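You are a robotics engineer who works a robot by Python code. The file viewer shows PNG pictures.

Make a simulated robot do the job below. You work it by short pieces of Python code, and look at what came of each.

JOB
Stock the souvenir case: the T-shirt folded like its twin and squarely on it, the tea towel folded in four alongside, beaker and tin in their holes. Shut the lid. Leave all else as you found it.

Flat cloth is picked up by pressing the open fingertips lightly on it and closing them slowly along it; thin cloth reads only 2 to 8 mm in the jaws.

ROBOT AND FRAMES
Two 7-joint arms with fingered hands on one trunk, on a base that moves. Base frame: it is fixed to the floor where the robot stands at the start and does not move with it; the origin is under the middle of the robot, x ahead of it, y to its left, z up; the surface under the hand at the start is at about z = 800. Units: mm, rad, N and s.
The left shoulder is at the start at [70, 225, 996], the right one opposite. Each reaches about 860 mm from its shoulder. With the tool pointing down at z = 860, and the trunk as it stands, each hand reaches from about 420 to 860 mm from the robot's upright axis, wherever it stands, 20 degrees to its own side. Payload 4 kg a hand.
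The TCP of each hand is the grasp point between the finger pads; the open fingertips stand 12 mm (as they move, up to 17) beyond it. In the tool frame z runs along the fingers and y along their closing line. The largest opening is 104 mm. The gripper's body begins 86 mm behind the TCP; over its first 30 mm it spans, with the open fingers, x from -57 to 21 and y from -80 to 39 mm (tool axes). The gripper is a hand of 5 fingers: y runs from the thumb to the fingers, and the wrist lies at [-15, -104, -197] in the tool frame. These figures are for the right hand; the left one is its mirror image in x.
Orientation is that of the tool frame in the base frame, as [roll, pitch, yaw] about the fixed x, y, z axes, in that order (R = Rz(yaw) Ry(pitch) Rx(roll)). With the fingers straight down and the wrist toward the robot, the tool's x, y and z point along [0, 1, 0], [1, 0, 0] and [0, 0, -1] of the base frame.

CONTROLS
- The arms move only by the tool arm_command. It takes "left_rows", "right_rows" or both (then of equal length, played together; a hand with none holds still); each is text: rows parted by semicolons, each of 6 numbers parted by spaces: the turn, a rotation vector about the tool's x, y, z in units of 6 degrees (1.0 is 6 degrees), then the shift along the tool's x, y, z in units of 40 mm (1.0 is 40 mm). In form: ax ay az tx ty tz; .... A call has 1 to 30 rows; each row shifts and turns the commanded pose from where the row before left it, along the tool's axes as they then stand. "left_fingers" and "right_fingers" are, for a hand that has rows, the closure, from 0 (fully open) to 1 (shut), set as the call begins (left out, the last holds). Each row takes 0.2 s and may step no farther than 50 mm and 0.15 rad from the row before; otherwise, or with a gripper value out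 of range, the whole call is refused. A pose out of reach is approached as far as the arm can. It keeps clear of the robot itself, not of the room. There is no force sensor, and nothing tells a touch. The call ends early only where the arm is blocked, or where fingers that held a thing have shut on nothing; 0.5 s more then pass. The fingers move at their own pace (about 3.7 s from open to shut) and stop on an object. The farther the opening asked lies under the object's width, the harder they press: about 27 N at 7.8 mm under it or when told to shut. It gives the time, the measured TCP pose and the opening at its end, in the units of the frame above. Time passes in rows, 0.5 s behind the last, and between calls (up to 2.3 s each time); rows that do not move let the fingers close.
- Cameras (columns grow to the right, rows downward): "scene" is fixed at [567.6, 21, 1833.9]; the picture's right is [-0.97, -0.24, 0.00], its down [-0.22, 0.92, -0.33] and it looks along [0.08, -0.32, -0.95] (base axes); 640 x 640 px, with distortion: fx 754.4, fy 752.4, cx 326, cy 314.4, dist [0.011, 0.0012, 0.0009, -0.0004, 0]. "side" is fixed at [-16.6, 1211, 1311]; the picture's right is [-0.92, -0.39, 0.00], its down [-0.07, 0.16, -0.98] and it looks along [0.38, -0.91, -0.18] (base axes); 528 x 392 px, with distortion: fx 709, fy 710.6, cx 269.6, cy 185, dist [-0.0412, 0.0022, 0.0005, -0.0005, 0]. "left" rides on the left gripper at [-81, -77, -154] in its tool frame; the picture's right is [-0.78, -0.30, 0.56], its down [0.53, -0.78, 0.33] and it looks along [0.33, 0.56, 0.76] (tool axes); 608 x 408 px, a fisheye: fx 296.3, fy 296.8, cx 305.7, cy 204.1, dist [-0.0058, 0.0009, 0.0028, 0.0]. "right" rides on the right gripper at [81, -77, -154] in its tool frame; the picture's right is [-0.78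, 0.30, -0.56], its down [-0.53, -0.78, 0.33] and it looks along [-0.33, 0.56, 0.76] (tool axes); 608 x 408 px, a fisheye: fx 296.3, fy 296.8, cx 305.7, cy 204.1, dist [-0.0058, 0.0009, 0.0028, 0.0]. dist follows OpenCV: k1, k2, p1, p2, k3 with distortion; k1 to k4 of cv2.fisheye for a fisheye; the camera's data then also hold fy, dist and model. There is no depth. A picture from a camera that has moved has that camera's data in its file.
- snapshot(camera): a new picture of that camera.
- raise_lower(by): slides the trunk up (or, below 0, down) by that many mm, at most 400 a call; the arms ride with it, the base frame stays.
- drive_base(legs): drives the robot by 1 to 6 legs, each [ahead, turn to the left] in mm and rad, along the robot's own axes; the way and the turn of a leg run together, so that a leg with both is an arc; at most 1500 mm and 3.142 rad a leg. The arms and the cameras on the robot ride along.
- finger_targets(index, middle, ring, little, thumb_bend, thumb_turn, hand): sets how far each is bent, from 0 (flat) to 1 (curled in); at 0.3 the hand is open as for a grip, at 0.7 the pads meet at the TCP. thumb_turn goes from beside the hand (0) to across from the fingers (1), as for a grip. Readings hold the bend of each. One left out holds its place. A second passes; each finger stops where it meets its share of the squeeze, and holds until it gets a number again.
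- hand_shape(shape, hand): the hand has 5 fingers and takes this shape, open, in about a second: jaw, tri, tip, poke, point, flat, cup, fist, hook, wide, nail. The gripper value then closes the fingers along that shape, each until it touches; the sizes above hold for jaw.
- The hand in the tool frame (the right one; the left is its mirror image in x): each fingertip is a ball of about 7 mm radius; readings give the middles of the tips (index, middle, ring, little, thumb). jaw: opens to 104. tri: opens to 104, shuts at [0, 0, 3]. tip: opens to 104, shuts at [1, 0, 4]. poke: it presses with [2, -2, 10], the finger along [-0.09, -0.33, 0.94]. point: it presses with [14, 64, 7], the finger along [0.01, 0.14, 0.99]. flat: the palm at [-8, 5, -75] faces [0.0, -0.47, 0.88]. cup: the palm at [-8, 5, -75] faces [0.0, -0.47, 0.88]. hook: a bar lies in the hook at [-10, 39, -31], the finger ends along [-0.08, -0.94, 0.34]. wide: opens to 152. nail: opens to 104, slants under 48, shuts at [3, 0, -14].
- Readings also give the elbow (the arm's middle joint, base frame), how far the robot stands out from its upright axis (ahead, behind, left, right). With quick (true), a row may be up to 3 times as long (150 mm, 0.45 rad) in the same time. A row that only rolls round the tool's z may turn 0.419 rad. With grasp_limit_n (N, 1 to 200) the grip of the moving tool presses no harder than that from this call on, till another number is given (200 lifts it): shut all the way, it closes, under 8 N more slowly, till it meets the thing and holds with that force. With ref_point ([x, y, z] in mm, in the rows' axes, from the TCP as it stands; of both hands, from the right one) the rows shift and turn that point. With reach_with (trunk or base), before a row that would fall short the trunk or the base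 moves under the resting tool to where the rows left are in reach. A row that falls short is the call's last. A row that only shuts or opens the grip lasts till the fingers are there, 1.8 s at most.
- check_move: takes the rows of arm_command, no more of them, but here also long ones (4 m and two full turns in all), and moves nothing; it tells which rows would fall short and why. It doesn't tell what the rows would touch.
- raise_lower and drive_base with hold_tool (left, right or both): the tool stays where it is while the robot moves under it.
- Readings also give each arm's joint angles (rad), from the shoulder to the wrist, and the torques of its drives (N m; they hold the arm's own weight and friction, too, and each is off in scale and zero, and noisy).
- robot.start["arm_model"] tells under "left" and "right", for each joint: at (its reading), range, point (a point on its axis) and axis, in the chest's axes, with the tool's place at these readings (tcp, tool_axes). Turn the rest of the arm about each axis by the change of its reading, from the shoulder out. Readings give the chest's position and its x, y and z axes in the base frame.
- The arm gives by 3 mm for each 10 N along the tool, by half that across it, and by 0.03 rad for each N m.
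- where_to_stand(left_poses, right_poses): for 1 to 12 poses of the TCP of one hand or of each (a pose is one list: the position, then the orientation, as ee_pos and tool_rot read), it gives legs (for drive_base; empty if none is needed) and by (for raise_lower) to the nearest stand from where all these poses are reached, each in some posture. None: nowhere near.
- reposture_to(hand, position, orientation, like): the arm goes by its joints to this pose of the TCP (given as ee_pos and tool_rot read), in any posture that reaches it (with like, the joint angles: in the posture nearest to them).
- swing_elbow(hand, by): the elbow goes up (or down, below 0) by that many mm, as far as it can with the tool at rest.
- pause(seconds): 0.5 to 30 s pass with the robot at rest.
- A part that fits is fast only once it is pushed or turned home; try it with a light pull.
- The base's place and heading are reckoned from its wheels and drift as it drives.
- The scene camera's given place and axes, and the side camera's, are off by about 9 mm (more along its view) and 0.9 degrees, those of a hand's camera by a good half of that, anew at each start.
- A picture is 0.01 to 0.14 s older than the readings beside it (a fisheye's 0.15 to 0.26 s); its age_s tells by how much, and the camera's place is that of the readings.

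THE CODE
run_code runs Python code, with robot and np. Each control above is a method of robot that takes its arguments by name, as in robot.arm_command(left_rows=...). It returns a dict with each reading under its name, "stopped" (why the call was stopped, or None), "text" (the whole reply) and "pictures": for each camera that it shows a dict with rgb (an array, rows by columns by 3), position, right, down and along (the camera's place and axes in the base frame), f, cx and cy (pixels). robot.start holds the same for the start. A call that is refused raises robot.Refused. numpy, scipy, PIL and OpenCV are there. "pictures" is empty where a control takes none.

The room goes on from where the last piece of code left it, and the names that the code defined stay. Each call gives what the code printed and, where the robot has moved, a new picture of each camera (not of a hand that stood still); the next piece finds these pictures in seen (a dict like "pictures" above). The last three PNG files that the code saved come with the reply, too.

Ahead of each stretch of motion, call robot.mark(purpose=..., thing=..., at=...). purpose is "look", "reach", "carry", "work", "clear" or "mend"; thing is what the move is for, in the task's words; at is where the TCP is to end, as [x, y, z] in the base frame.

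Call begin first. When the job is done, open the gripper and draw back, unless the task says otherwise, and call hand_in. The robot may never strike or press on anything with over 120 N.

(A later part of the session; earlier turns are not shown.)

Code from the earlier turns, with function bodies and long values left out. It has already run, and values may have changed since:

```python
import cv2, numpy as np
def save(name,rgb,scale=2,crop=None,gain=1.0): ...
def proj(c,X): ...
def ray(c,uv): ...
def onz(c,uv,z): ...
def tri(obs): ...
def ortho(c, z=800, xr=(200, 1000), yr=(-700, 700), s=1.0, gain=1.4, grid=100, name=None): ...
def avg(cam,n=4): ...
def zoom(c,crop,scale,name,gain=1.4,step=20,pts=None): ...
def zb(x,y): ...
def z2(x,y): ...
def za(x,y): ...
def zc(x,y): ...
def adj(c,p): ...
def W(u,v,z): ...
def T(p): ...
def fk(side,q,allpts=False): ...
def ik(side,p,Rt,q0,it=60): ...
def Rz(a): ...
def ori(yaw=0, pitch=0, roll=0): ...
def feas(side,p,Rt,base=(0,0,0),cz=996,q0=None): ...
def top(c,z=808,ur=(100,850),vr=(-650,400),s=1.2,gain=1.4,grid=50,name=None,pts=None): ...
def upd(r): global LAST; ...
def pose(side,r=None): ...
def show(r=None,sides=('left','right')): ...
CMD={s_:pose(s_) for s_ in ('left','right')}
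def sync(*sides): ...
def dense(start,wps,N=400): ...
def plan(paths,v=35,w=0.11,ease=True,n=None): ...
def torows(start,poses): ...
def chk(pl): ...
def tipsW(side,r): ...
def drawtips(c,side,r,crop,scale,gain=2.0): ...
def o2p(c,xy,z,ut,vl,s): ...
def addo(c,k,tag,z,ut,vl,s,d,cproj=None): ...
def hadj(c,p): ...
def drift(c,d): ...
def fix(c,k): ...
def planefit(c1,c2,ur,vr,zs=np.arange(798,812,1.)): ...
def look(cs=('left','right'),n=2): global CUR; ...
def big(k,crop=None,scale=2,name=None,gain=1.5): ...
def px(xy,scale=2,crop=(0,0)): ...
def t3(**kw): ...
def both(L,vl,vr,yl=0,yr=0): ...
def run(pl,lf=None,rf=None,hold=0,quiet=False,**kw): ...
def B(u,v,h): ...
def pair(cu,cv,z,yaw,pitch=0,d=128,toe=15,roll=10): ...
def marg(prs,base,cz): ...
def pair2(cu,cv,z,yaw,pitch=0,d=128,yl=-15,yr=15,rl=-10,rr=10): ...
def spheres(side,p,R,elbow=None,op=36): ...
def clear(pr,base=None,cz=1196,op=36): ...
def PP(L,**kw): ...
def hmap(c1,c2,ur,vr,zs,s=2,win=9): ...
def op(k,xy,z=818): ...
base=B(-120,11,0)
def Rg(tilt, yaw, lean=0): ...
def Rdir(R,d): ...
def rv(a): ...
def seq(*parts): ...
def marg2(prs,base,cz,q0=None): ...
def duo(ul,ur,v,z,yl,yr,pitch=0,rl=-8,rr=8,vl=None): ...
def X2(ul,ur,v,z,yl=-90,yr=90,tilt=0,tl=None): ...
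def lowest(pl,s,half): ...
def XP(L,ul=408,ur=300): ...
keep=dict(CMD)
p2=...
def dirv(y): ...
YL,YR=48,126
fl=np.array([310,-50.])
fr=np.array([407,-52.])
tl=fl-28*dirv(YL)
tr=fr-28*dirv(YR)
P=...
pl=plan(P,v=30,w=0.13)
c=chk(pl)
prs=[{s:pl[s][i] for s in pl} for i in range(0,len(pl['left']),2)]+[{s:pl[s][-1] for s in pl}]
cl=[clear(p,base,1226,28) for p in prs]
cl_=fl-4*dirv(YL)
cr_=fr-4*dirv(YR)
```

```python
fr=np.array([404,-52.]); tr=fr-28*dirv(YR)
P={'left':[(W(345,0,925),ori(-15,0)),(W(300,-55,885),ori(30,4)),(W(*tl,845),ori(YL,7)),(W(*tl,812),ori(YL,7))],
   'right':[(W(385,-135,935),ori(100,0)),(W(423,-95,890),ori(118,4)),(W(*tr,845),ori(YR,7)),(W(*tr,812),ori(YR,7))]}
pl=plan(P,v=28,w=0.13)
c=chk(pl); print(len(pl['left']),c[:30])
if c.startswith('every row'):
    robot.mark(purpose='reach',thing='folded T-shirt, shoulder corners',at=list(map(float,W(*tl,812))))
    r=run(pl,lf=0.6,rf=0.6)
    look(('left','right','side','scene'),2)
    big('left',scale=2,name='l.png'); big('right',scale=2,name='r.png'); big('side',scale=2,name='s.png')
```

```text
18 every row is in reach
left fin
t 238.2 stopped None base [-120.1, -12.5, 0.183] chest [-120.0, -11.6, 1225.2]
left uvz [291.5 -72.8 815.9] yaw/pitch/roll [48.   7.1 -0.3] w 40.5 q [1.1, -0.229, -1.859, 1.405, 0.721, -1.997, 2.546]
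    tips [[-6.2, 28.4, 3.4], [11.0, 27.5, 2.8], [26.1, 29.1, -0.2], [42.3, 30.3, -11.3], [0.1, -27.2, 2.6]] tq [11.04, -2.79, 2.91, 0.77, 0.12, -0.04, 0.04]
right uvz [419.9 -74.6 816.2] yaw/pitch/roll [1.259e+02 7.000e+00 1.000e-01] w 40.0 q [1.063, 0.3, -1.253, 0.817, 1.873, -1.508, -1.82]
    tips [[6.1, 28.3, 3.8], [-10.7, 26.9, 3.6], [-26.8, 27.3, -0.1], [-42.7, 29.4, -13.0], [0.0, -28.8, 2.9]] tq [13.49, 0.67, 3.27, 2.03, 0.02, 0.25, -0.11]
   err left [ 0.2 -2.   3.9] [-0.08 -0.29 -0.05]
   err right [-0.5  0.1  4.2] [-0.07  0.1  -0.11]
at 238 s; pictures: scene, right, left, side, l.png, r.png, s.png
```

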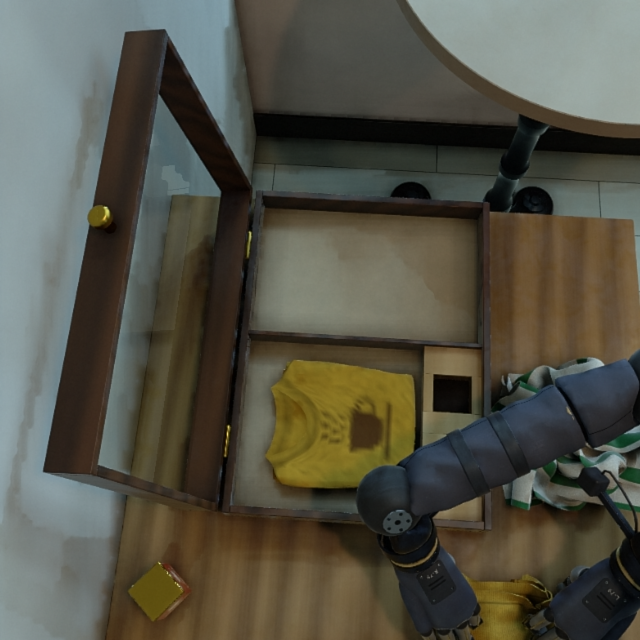

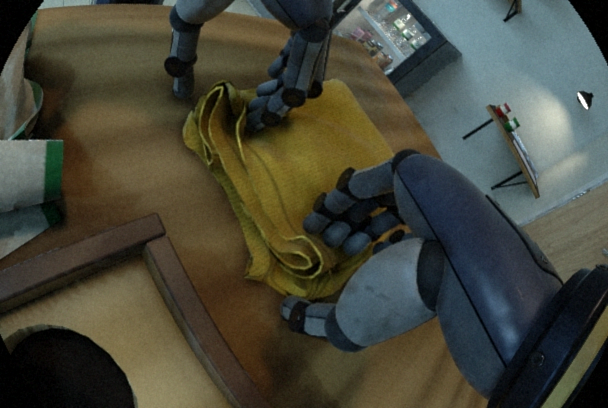

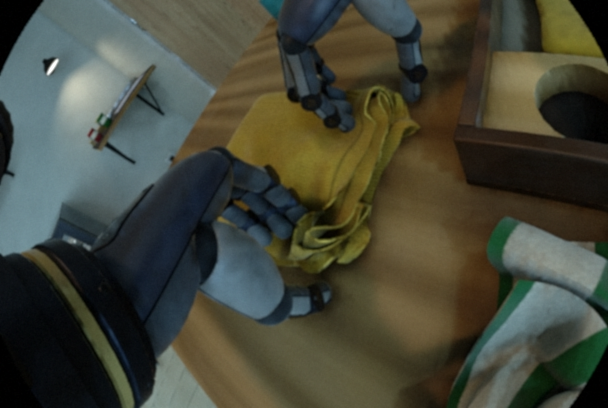

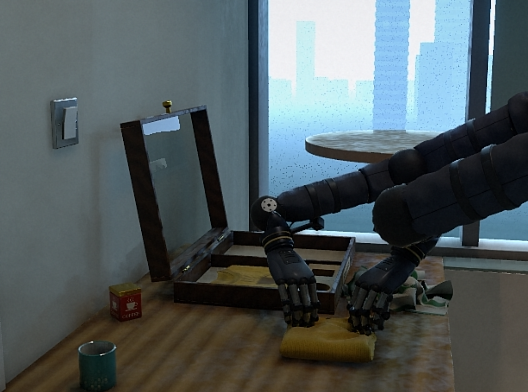

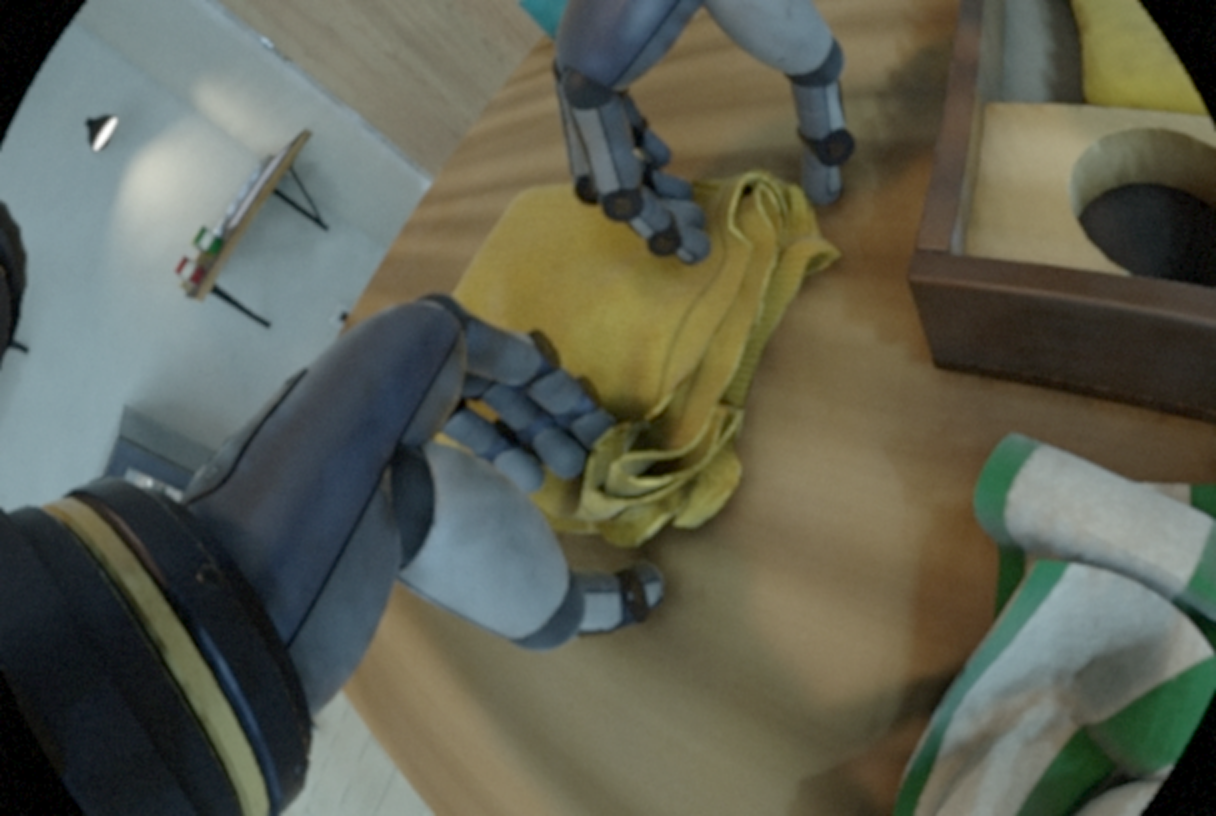

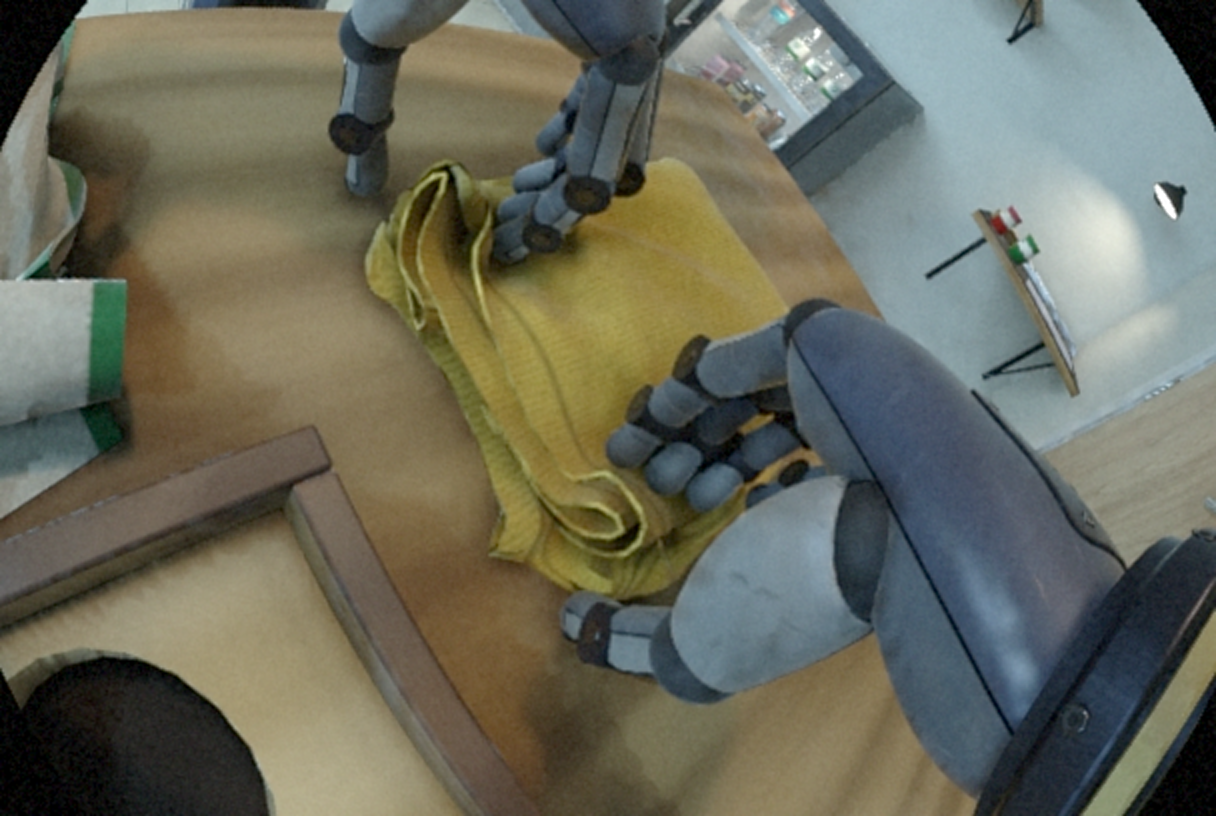

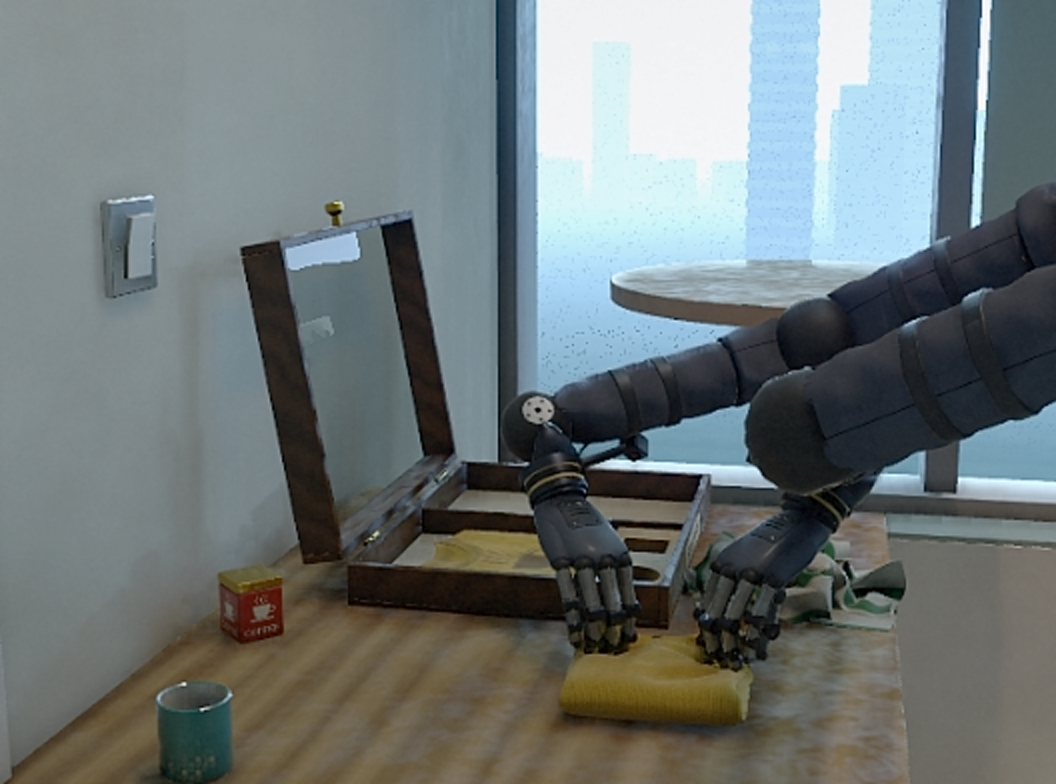

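```python
rows={'left':[],'right':[]}
for k in range(1,9):
    d=min(22,2.8*k)
    rows['left'].append((W(*(tl+d*dirv(YL)),811.5),ori(YL,9)))
    rows['right'].append((W(*(tr+d*dirv(YR)),811.5),ori(YR,9.5)))
c=chk(rows); print(c[:200])
if c.startswith('every row'):
    r=run(rows,lf=1.0,rf=1.0,hold=3)
    look(('left','right','side','scene'),2)
    big('left',scale=2,name='l.png'); big('right',scale=2,name='r.png'); big('side',scale=2,name='s.png')
```

```text
every row is in reach
left fingertips at the last pose, as now bent (base frame): [[332.0, 22.0, 813.0], [318.0, 31.0, 813.0], [304.0, 40.0, 817.0], [290.0, 47.0, 829.0], [298.0, -22.0, 805.0]]
right 
t 240.9 stopped None base [-120.1, -12.5, 0.183] chest [-120.5, -11.8, 1226.1]
left uvz [305.6 -56.4 816.6] yaw/pitch/roll [48.1  9.3 -0.4] w 0.0 q [1.094, -0.194, -1.855, 1.41, 0.672, -2.009, 2.519]
    tips [[-6.6, 5.9, 3.9], [9.4, 6.7, 2.4], [27.5, 2.5, 1.2], [42.6, 1.6, -12.3], [0.1, -11.3, 3.3]] tq [10.24, -2.92, 2.72, 0.44, 0.03, 0.35, 0.1]
right uvz [407.7 -57.  817.2] yaw/pitch/roll [ 1.259e+02  9.500e+00 -1.000e-01] w 0.0 q [1.035, 0.297, -1.232, 0.853, 1.887, -1.497, -1.796]
    tips [[6.4, 3.8, 4.0], [-9.9, 5.2, 3.0], [-26.9, -0.3, 0.3], [-42.9, 2.3, -11.5], [0.9, -12.4, 4.4]] tq [12.11, -0.94, 2.1, 1.71, -0.2, 0.2, -0.21]
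   err left [-0.4 -2.   5.1] [ 0.06 -0.51  0.01]
   err right [ 0.2 -0.1  5.7] [ 0.07 -0.09 -0.11]
at 241 s; pictures: scene, right, left, side, l.png, r.png, s.png
```

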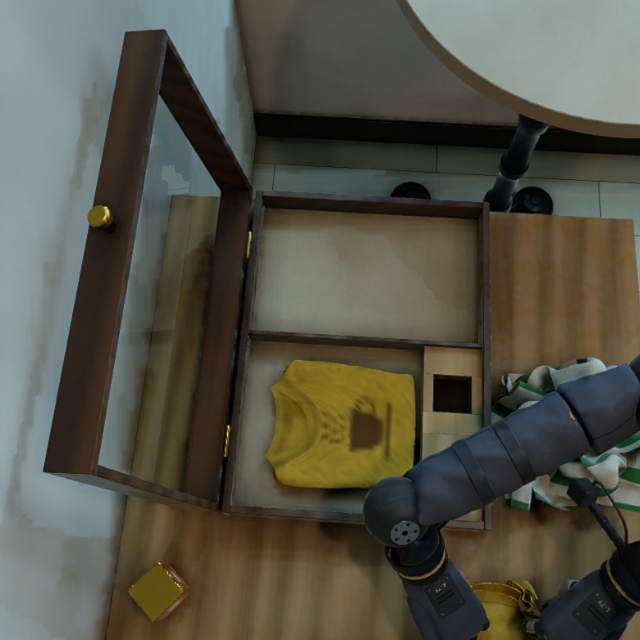

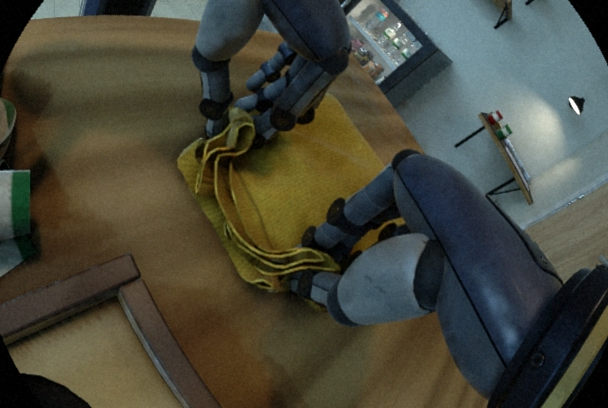

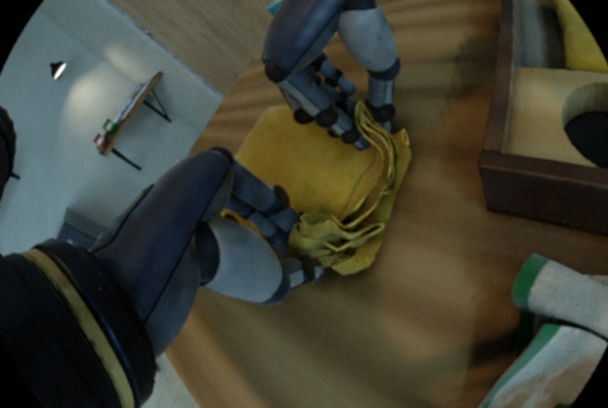

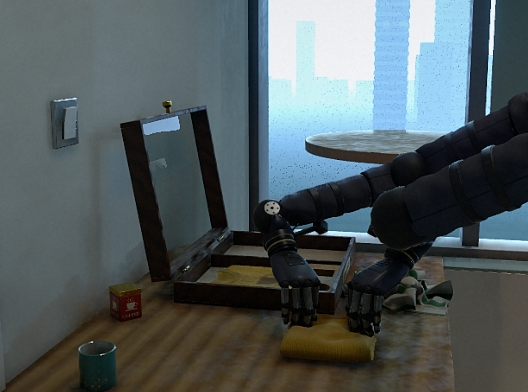

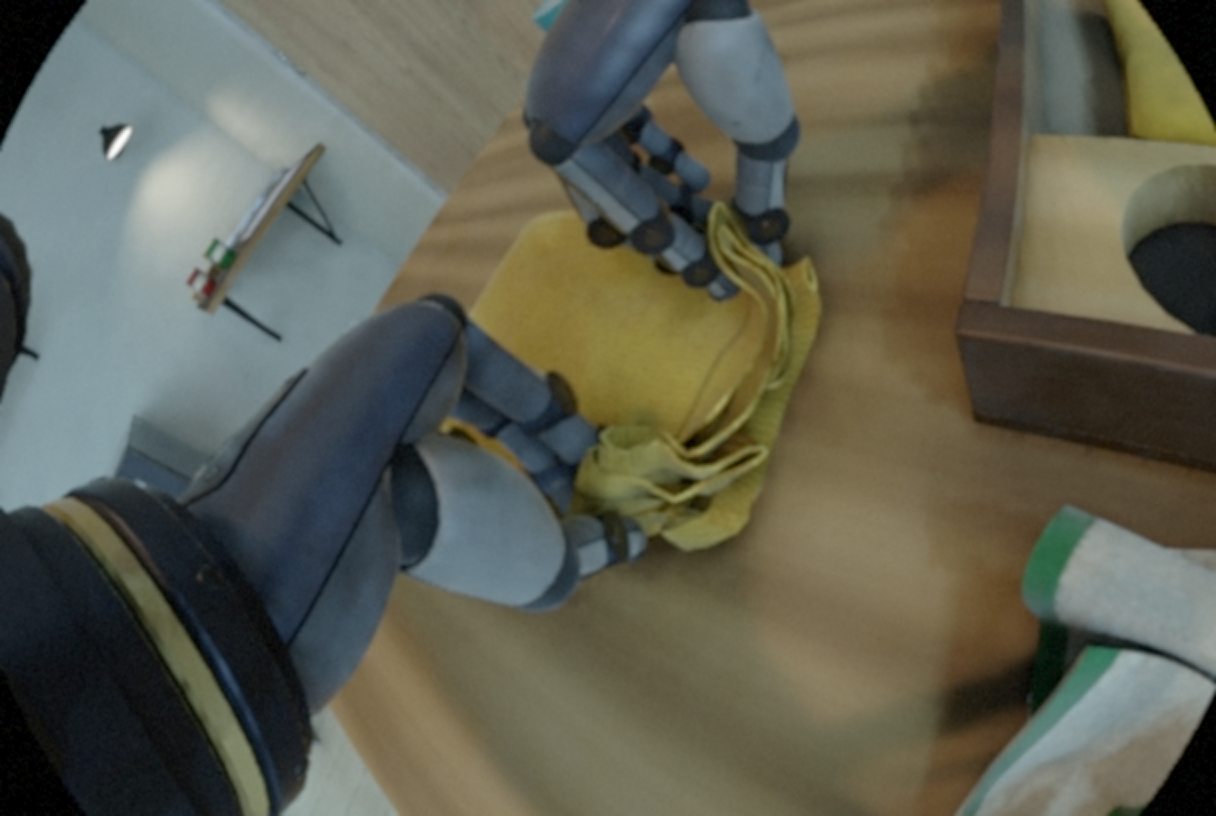

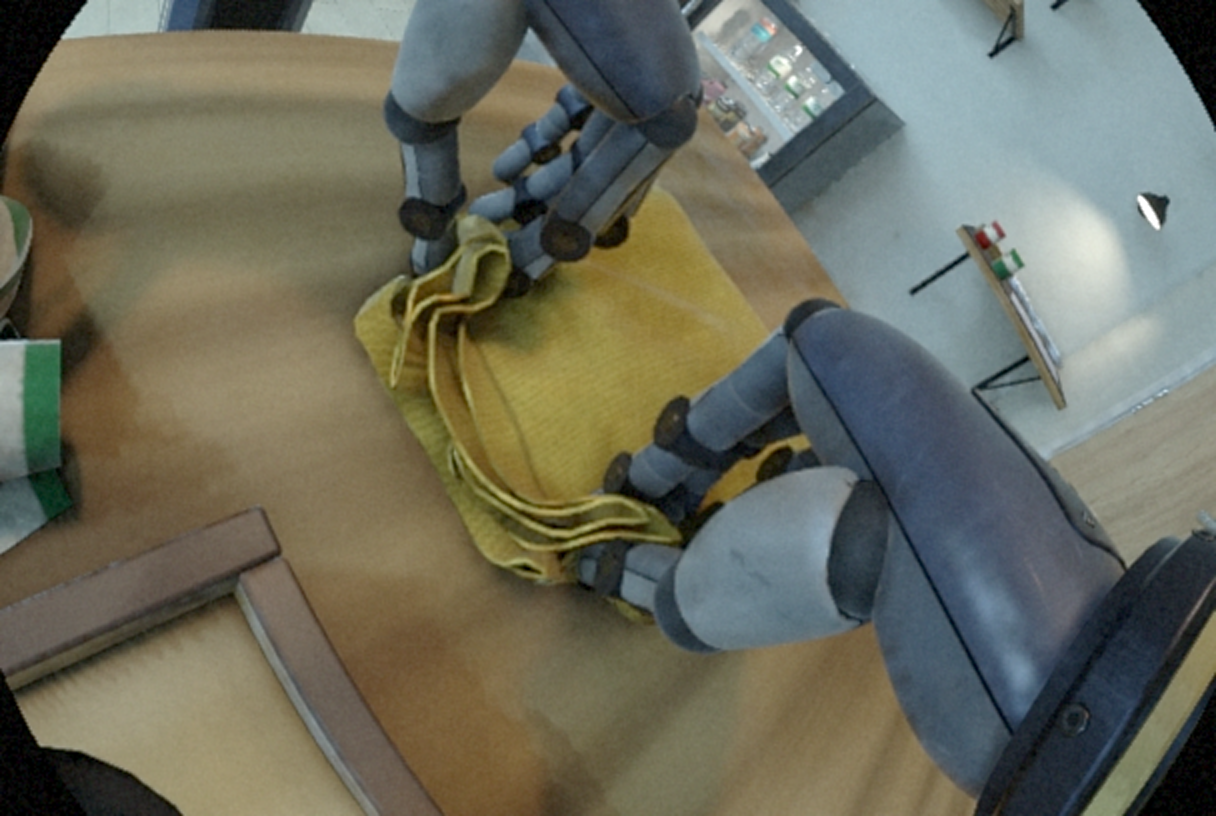

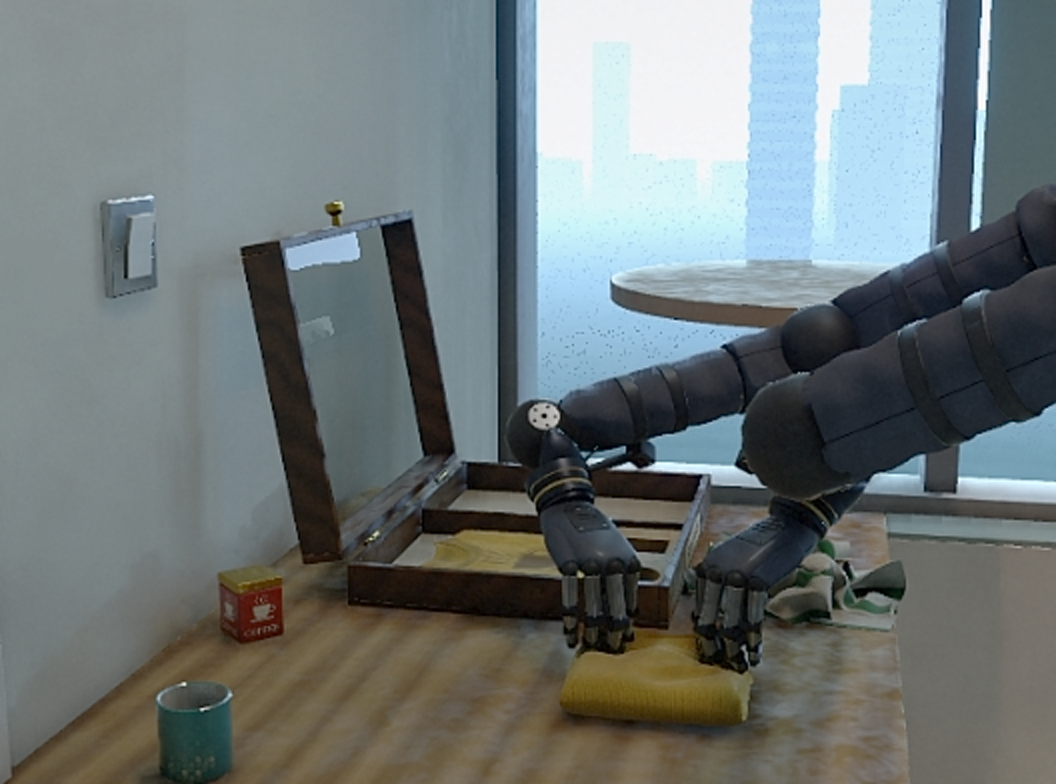

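```python
def DD(cu,cv,z,yaw,pl_=9,d=102,dyl=-42,dyr=36):
    ax=np.array([-np.sin(np.radians(yaw)),np.cos(np.radians(yaw))]); c=np.array([cu,cv])
    return {'left':(W(*(c+ax*d/2),z),ori(yaw+dyl,pl_)),'right':(W(*(c-ax*d/2),z),ori(yaw+dyr,pl_))}
def DP(L):
    prs=[DD(*a) for a in L]; return {s:[p[s] for p in prs] for s in ('left','right')}
pl=plan(DP([(357,-53,840,90,7),(357,-38,885,90,4)]),v=16)
c=chk(pl); print(len(pl['left']),c[:30])
if c.startswith('every row'):
    robot.mark(purpose='carry',thing='folded T-shirt onto its twin',at=list(map(float,W(598,-279,855))))
    r=run(pl)
    look(('left','right','side','scene'),2)
    big('left',scale=2,name='l.png'); big('right',scale=2,name='r.png'); big('side',scale=2,name='s.png')
```

```text
7 every row is in reach
left fin
t 243.1 stopped None base [-120.1, -12.5, 0.185] chest [-118.2, -11.3, 1225.9]
left uvz [306.9 -38.8 886.5] yaw/pitch/roll [48.2  4.1  0. ] w 0.0 q [1.311, -0.098, -1.805, 1.642, 0.934, -2.016, 2.588]
    tips [[-6.1, 5.9, 3.6], [9.4, 6.7, 2.4], [26.9, -0.1, 1.3], [42.6, 1.6, -12.3], [-0.7, -11.2, 2.4]] tq [15.04, -2.88, 5.12, 0.51, -0.32, -0.79, 0.19]
right uvz [407.4 -38.4 885.1] yaw/pitch/roll [126.1   4.    0.3] w 0.0 q [1.131, 0.346, -1.244, 1.101, 1.845, -1.497, -1.546]
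    tips [[6.3, 4.8, 4.7], [-12.1, 5.0, 3.6], [-27.1, -0.8, -0.3], [-42.9, 2.3, -11.5], [1.0, -9.9, 3.5]] tq [17.16, -0.13, 6.27, 2.46, 0.84, 0.02, -0.1]
   err left [ 0.9 -0.8  1.5] [ 0.09 -0.05  0.18]
   err right [-0.6 -0.4  0.1] [-0.22  0.19  0.12]
at 244 s; pictures: scene, right, left, side, l.png, r.png, s.png
```

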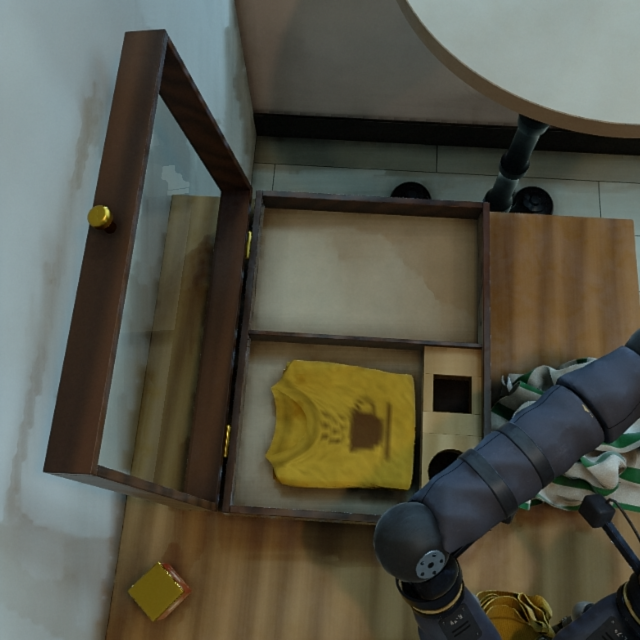

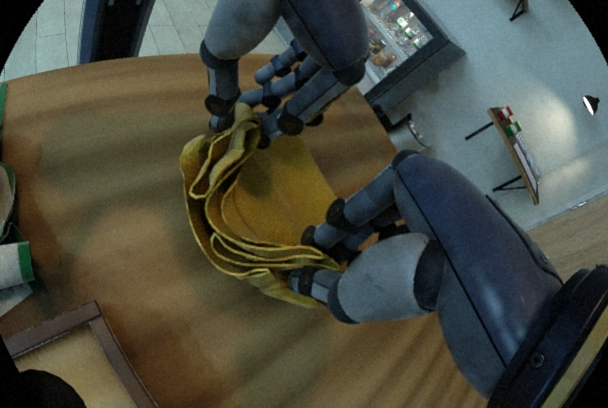

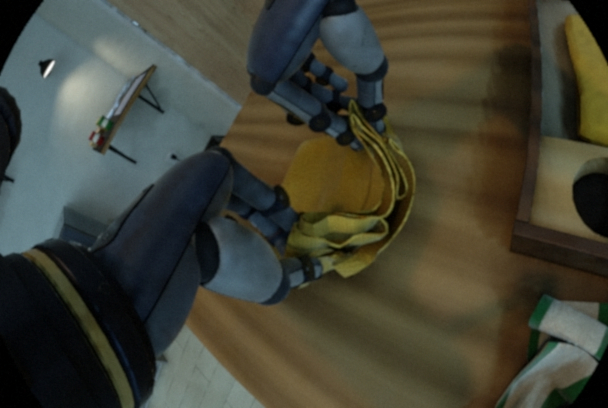

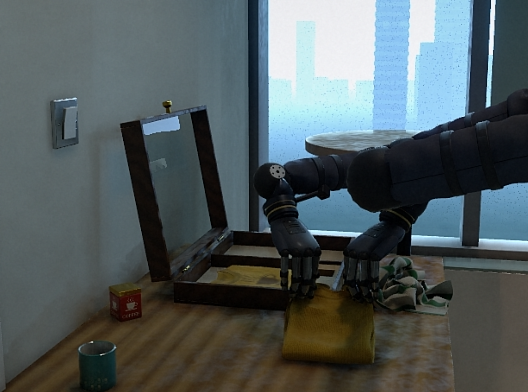

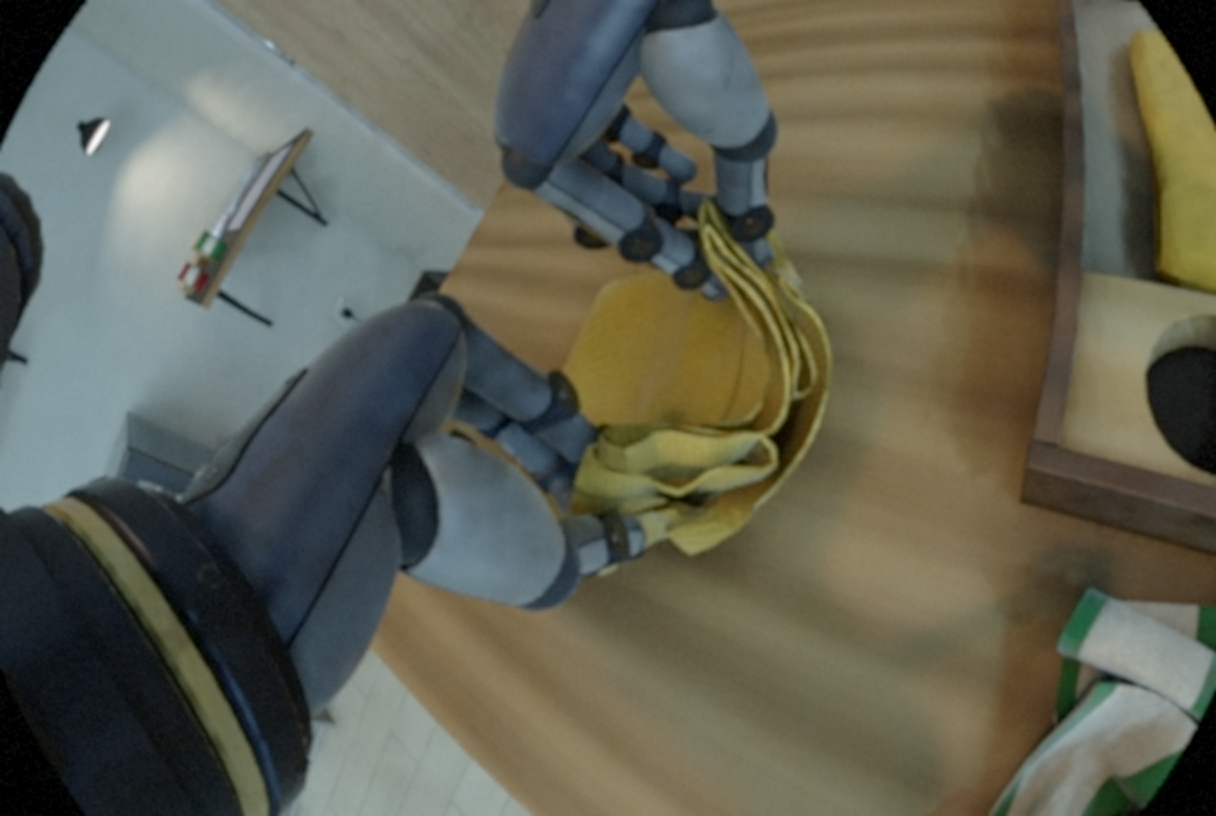

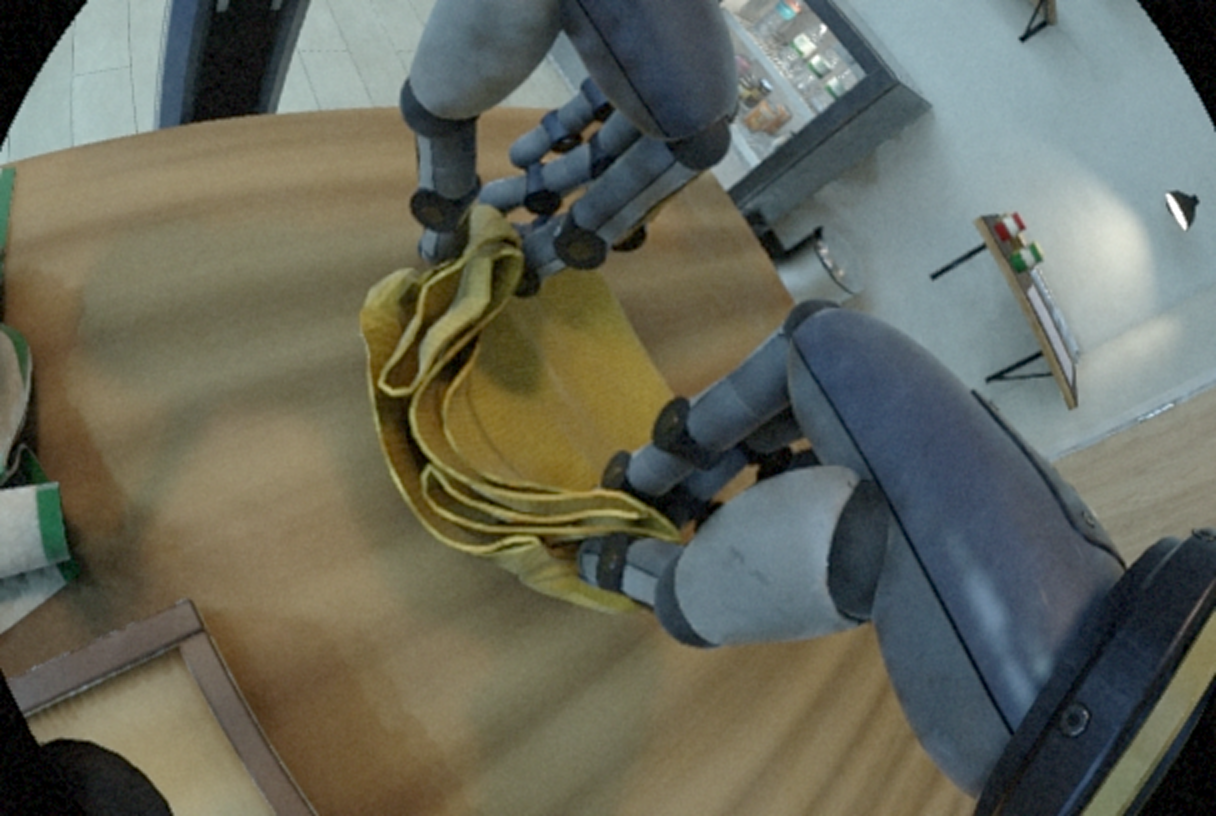

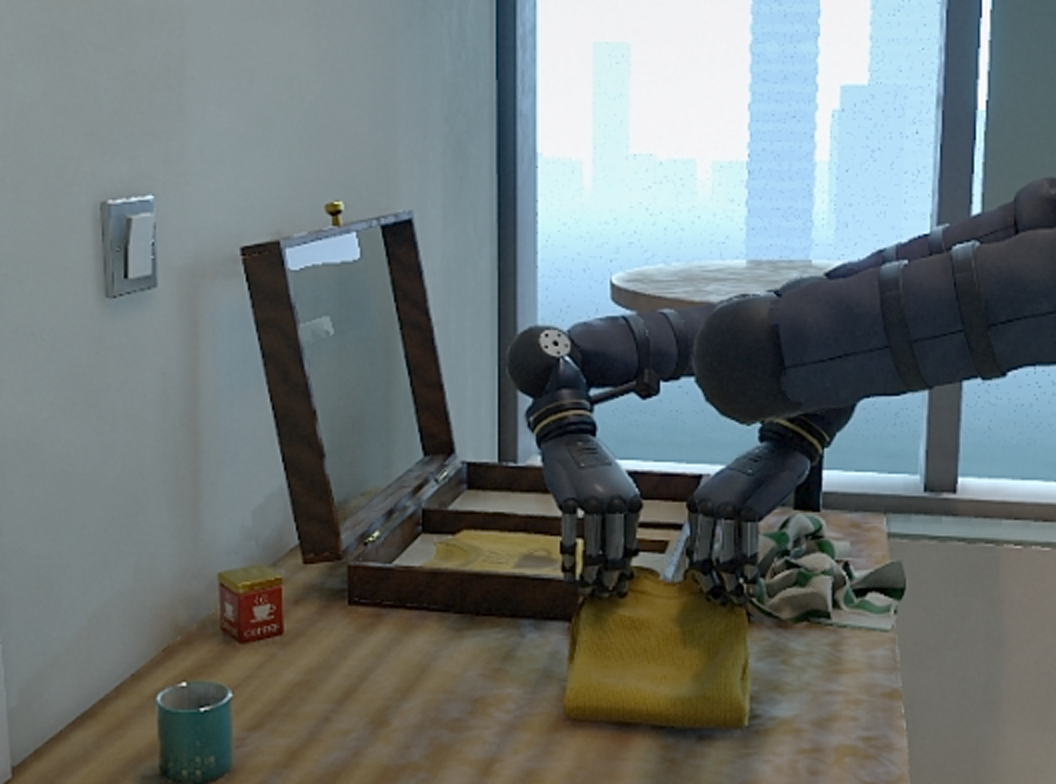

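```python
for toe,roll,d in [(39,0,102),(30,6,108),(26,8,110),(22,10,112),(18,12,114),(12,16,114)]:
    print(toe,roll,d,[clear(pair2(598,-279,860,0,p,d=d,yl=-toe,yr=toe,rl=-roll,rr=roll),None,op=o)[0] for p,o in ((0,8),(-20,8),(10,28))])
K3=dict(d=112,yl=-22,yr=22,rl=-12,rr=12)
LD=[(430,-150,1030,0,5),(450,-279,1000,0,5),(540,-279,925,0,-8),(598,-279,860,0,-20),(640,-279,862,0,12),(600,-279,950,0,10)]
prs=[pair2(*a,**K3) for a in LD]
for bu,bv,h in [(-20,0,-15),(-15,-30,-25),(-15,-60,-20),(-15,-60,-30),(0,-30,-20),(0,-90,-20),(-30,-90,-25)]:
    for cz in (1100,1160,1225):
        m=marg2(prs,B(bu,bv,h),cz); print(bu,bv,h,cz,m[0::2].round(2),m[1::2].round(2))
```

```text
39 0 102 [19, 19, 14]
30 6 108 [19, 19, 19]
26 8 110 [18, 18, 18]
22 10 112 [17, 17, 17]
18 12 114 [18, 18, 18]
12 16 114 [23, 23, 23]
-20 0 -15 1100 [0.32 0.63 0.64 0.52 0.61 0.64] [0.48 0.69 0.82 0.42 0.96 1.01]
-20 0 -15 1160 [0.26 0.63 0.64 0.49 0.59 0.64] [0.43 0.65 0.92 0.26 0.92 1.08]
-20 0 -15 1225 [0.25 0.63 0.63 0.44 0.54 0.62] [ 0.42  0.66  1.02 -0.15  0.8   1.07]
-15 -30 -25 1100 [0.11 0.44 0.78 0.9  0.92 0.77] [  0.6    0.77   0.8   -0.22 -12.26  -8.76]
-15 -30 -25 1160 [0.04 0.4  0.78 0.91 0.96 0.79] [ 0.55  0.74  0.8  -0.31  0.6   0.78]
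-15 -30 -25 1225 [0.03 0.41 0.83 0.87 0.91 0.83] [  0.54   0.75   0.77  -0.49  -6.27 -11.61]
-15 -60 -20 1100 [0.12 0.43 0.79 0.87 0.93 0.79] [0.52 0.65 0.85 0.42 0.78 0.9 ]
-15 -60 -20 1160 [0.06 0.39 0.79 0.85 0.91 0.8 ] [0.47 0.62 0.92 0.27 0.75 0.9 ]
-15 -60 -20 1225 [0.04 0.4  0.84 0.81 0.87 0.84] [ 0.45  0.62  0.9  -0.15 -6.99 -9.67]
-15 -60 -30 1100 [0.   0.28 0.62 0.91 0.76 0.62] [  0.67   0.82   0.61  -0.38  -5.   -10.24]
-15 -60 -30 1160 [-0.52  0.24  0.62  0.99  0.82  0.63] [  0.63   0.79   0.61  -0.48  -7.1  -10.17]
-15 -60 -30 1225 [-0.7   0.25  0.67  1.07  0.92  0.67] [ 0.61  0.79  0.59 -0.73  0.26  0.58]
0 -30 -20 1100 [0.14 0.48 0.82 0.8  0.85 0.78] [0.47 0.64 0.84 0.54 0.86 0.97]
0 -30 -20 1160 [0.07 0.44 0.82 0.78 0.83 0.81] [0.42 0.6  0.93 0.45 0.83 0.97]
0 -30 -20 1225 [0.06 0.45 0.86 0.74 0.79 0.85] [ 0.4   0.61  0.98 -0.06  0.76  0.95]
0 -90 -20 1100 [0.03 0.31 0.67 0.9  0.81 0.67] [0.47 0.56 0.87 0.57 0.81 0.91]
0 -90 -20 1160 [-0.25  0.27  0.67  0.96  0.87  0.67] [0.42 0.53 0.93 0.53 0.78 0.91]
0 -90 -20 1225 [-0.4   0.28  0.71  0.92  0.97  0.72] [0.4  0.53 0.91 0.43 0.72 0.89]
-30 -90 -25 1100 [0.06 0.31 0.69 0.9  0.84 0.69] [ 0.66  0.76  0.68 -0.26  0.54  0.67]
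-30 -90 -25 1160 [-0.09  0.28  0.69  0.98  0.89  0.69] [ 0.61  0.73  0.68 -0.35 -6.01 -9.51]
-30 -90 -25 1225 [-0.22  0.28  0.73  1.02  1.    0.74] [  0.59   0.73   0.66  -0.55 -17.33 -10.26]
at 244 s; pictures: none, as the robot has not moved
```

```python
def QQ(cu,cv,z,yaw,pitch,toe,roll,d): return pair2(cu,cv,z,yaw,pitch,d=d,yl=-toe,yr=toe,rl=-roll,rr=roll)
def QP(L):
    prs=[QQ(*a) for a in L]; return {s:[p[s] for p in prs] for s in ('left','right')}
P=QP([(357,-5,935,86,2,38,0,103),(362,0,995,72,2,35,3,105),(378,-70,1055,42,3,28,8,108),(393,-165,1080,12,4,22,12,111)])
pl=plan(P,v=30,w=0.1)
c=chk(pl); print(len(pl['left']),c[:200])
prs=[{s:pl[s][i] for s in pl} for i in range(0,len(pl['left']),2)]+[{s:pl[s][-1] for s in pl}]
cl=[clear(p,base,1226,8)[0] for p in prs]; print(cl, marg(prs,base,1226).round(2))
if c.startswith('every row') and min(cl)>10:
    r=run(pl)
    look(('left','right','side','scene'),2)
    big('left',scale=2,name='l.png'); big('right',scale=2,name='r.png'); big('side',scale=2,name='s.png')
```

```text
21 every row is in reach
left fingertips at the last pose, as now bent (base frame): [[402.0, -48.0, 1079.0], [402.0, -31.0, 1077.0], [396.0, -14.0, 1075.0], [398.0, 4.0, 1085.0], [385.0, -42.0, 1078.0]]
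[27, 17, 18, 20, 20, 21, 22, 24, 25, 26, 27, 27] [0.24 0.55 0.29 0.59 0.36 0.63 0.42 0.68 0.45 0.73 0.47 0.77 0.49 0.8
 0.52 0.78 0.58 0.71 0.58 0.64 0.56 0.61 0.56 0.61]
t 253.3 stopped None base [-120.1, -12.5, 0.185] chest [-118.2, -11.6, 1226.2]
left uvz [ 382.3 -111.8 1080.9] yaw/pitch/roll [ -9.9   3.8 -10.8] w 0.0 q [1.772, 0.162, -1.653, 1.808, 1.031, -1.276, 1.66]
    tips [[-7.4, 6.7, 4.0], [9.5, 4.7, 2.0], [26.9, -0.1, 1.3], [42.6, 1.6, -12.3], [-2.2, -9.7, 3.4]] tq [16.12, 0.34, 5.8, -1.44, -0.89, 0.0, 0.17]
right uvz [ 405.3 -218.7 1080.2] yaw/pitch/roll [34.1  3.5 10.2] w 0.0 q [1.299, 1.155, -1.112, 1.909, 1.6, -1.079, 0.175]
    tips [[6.9, 2.9, 4.2], [-11.6, 7.5, 5.7], [-27.1, -0.8, -0.3], [-42.9, 2.3, -11.5], [-4.6, -9.0, 4.1]] tq [11.64, 2.21, 7.32, -0.03, 0.12, 0.76, -0.11]
   err left [ 0.9 -1.1  0.9] [-0.29 -0.1   0.15]
   err right [0.8 0.6 0.2] [-0.37 -0.03  0.03]
at 255 s; pictures: scene, right, left, side, l.png, r.png, s.png
```

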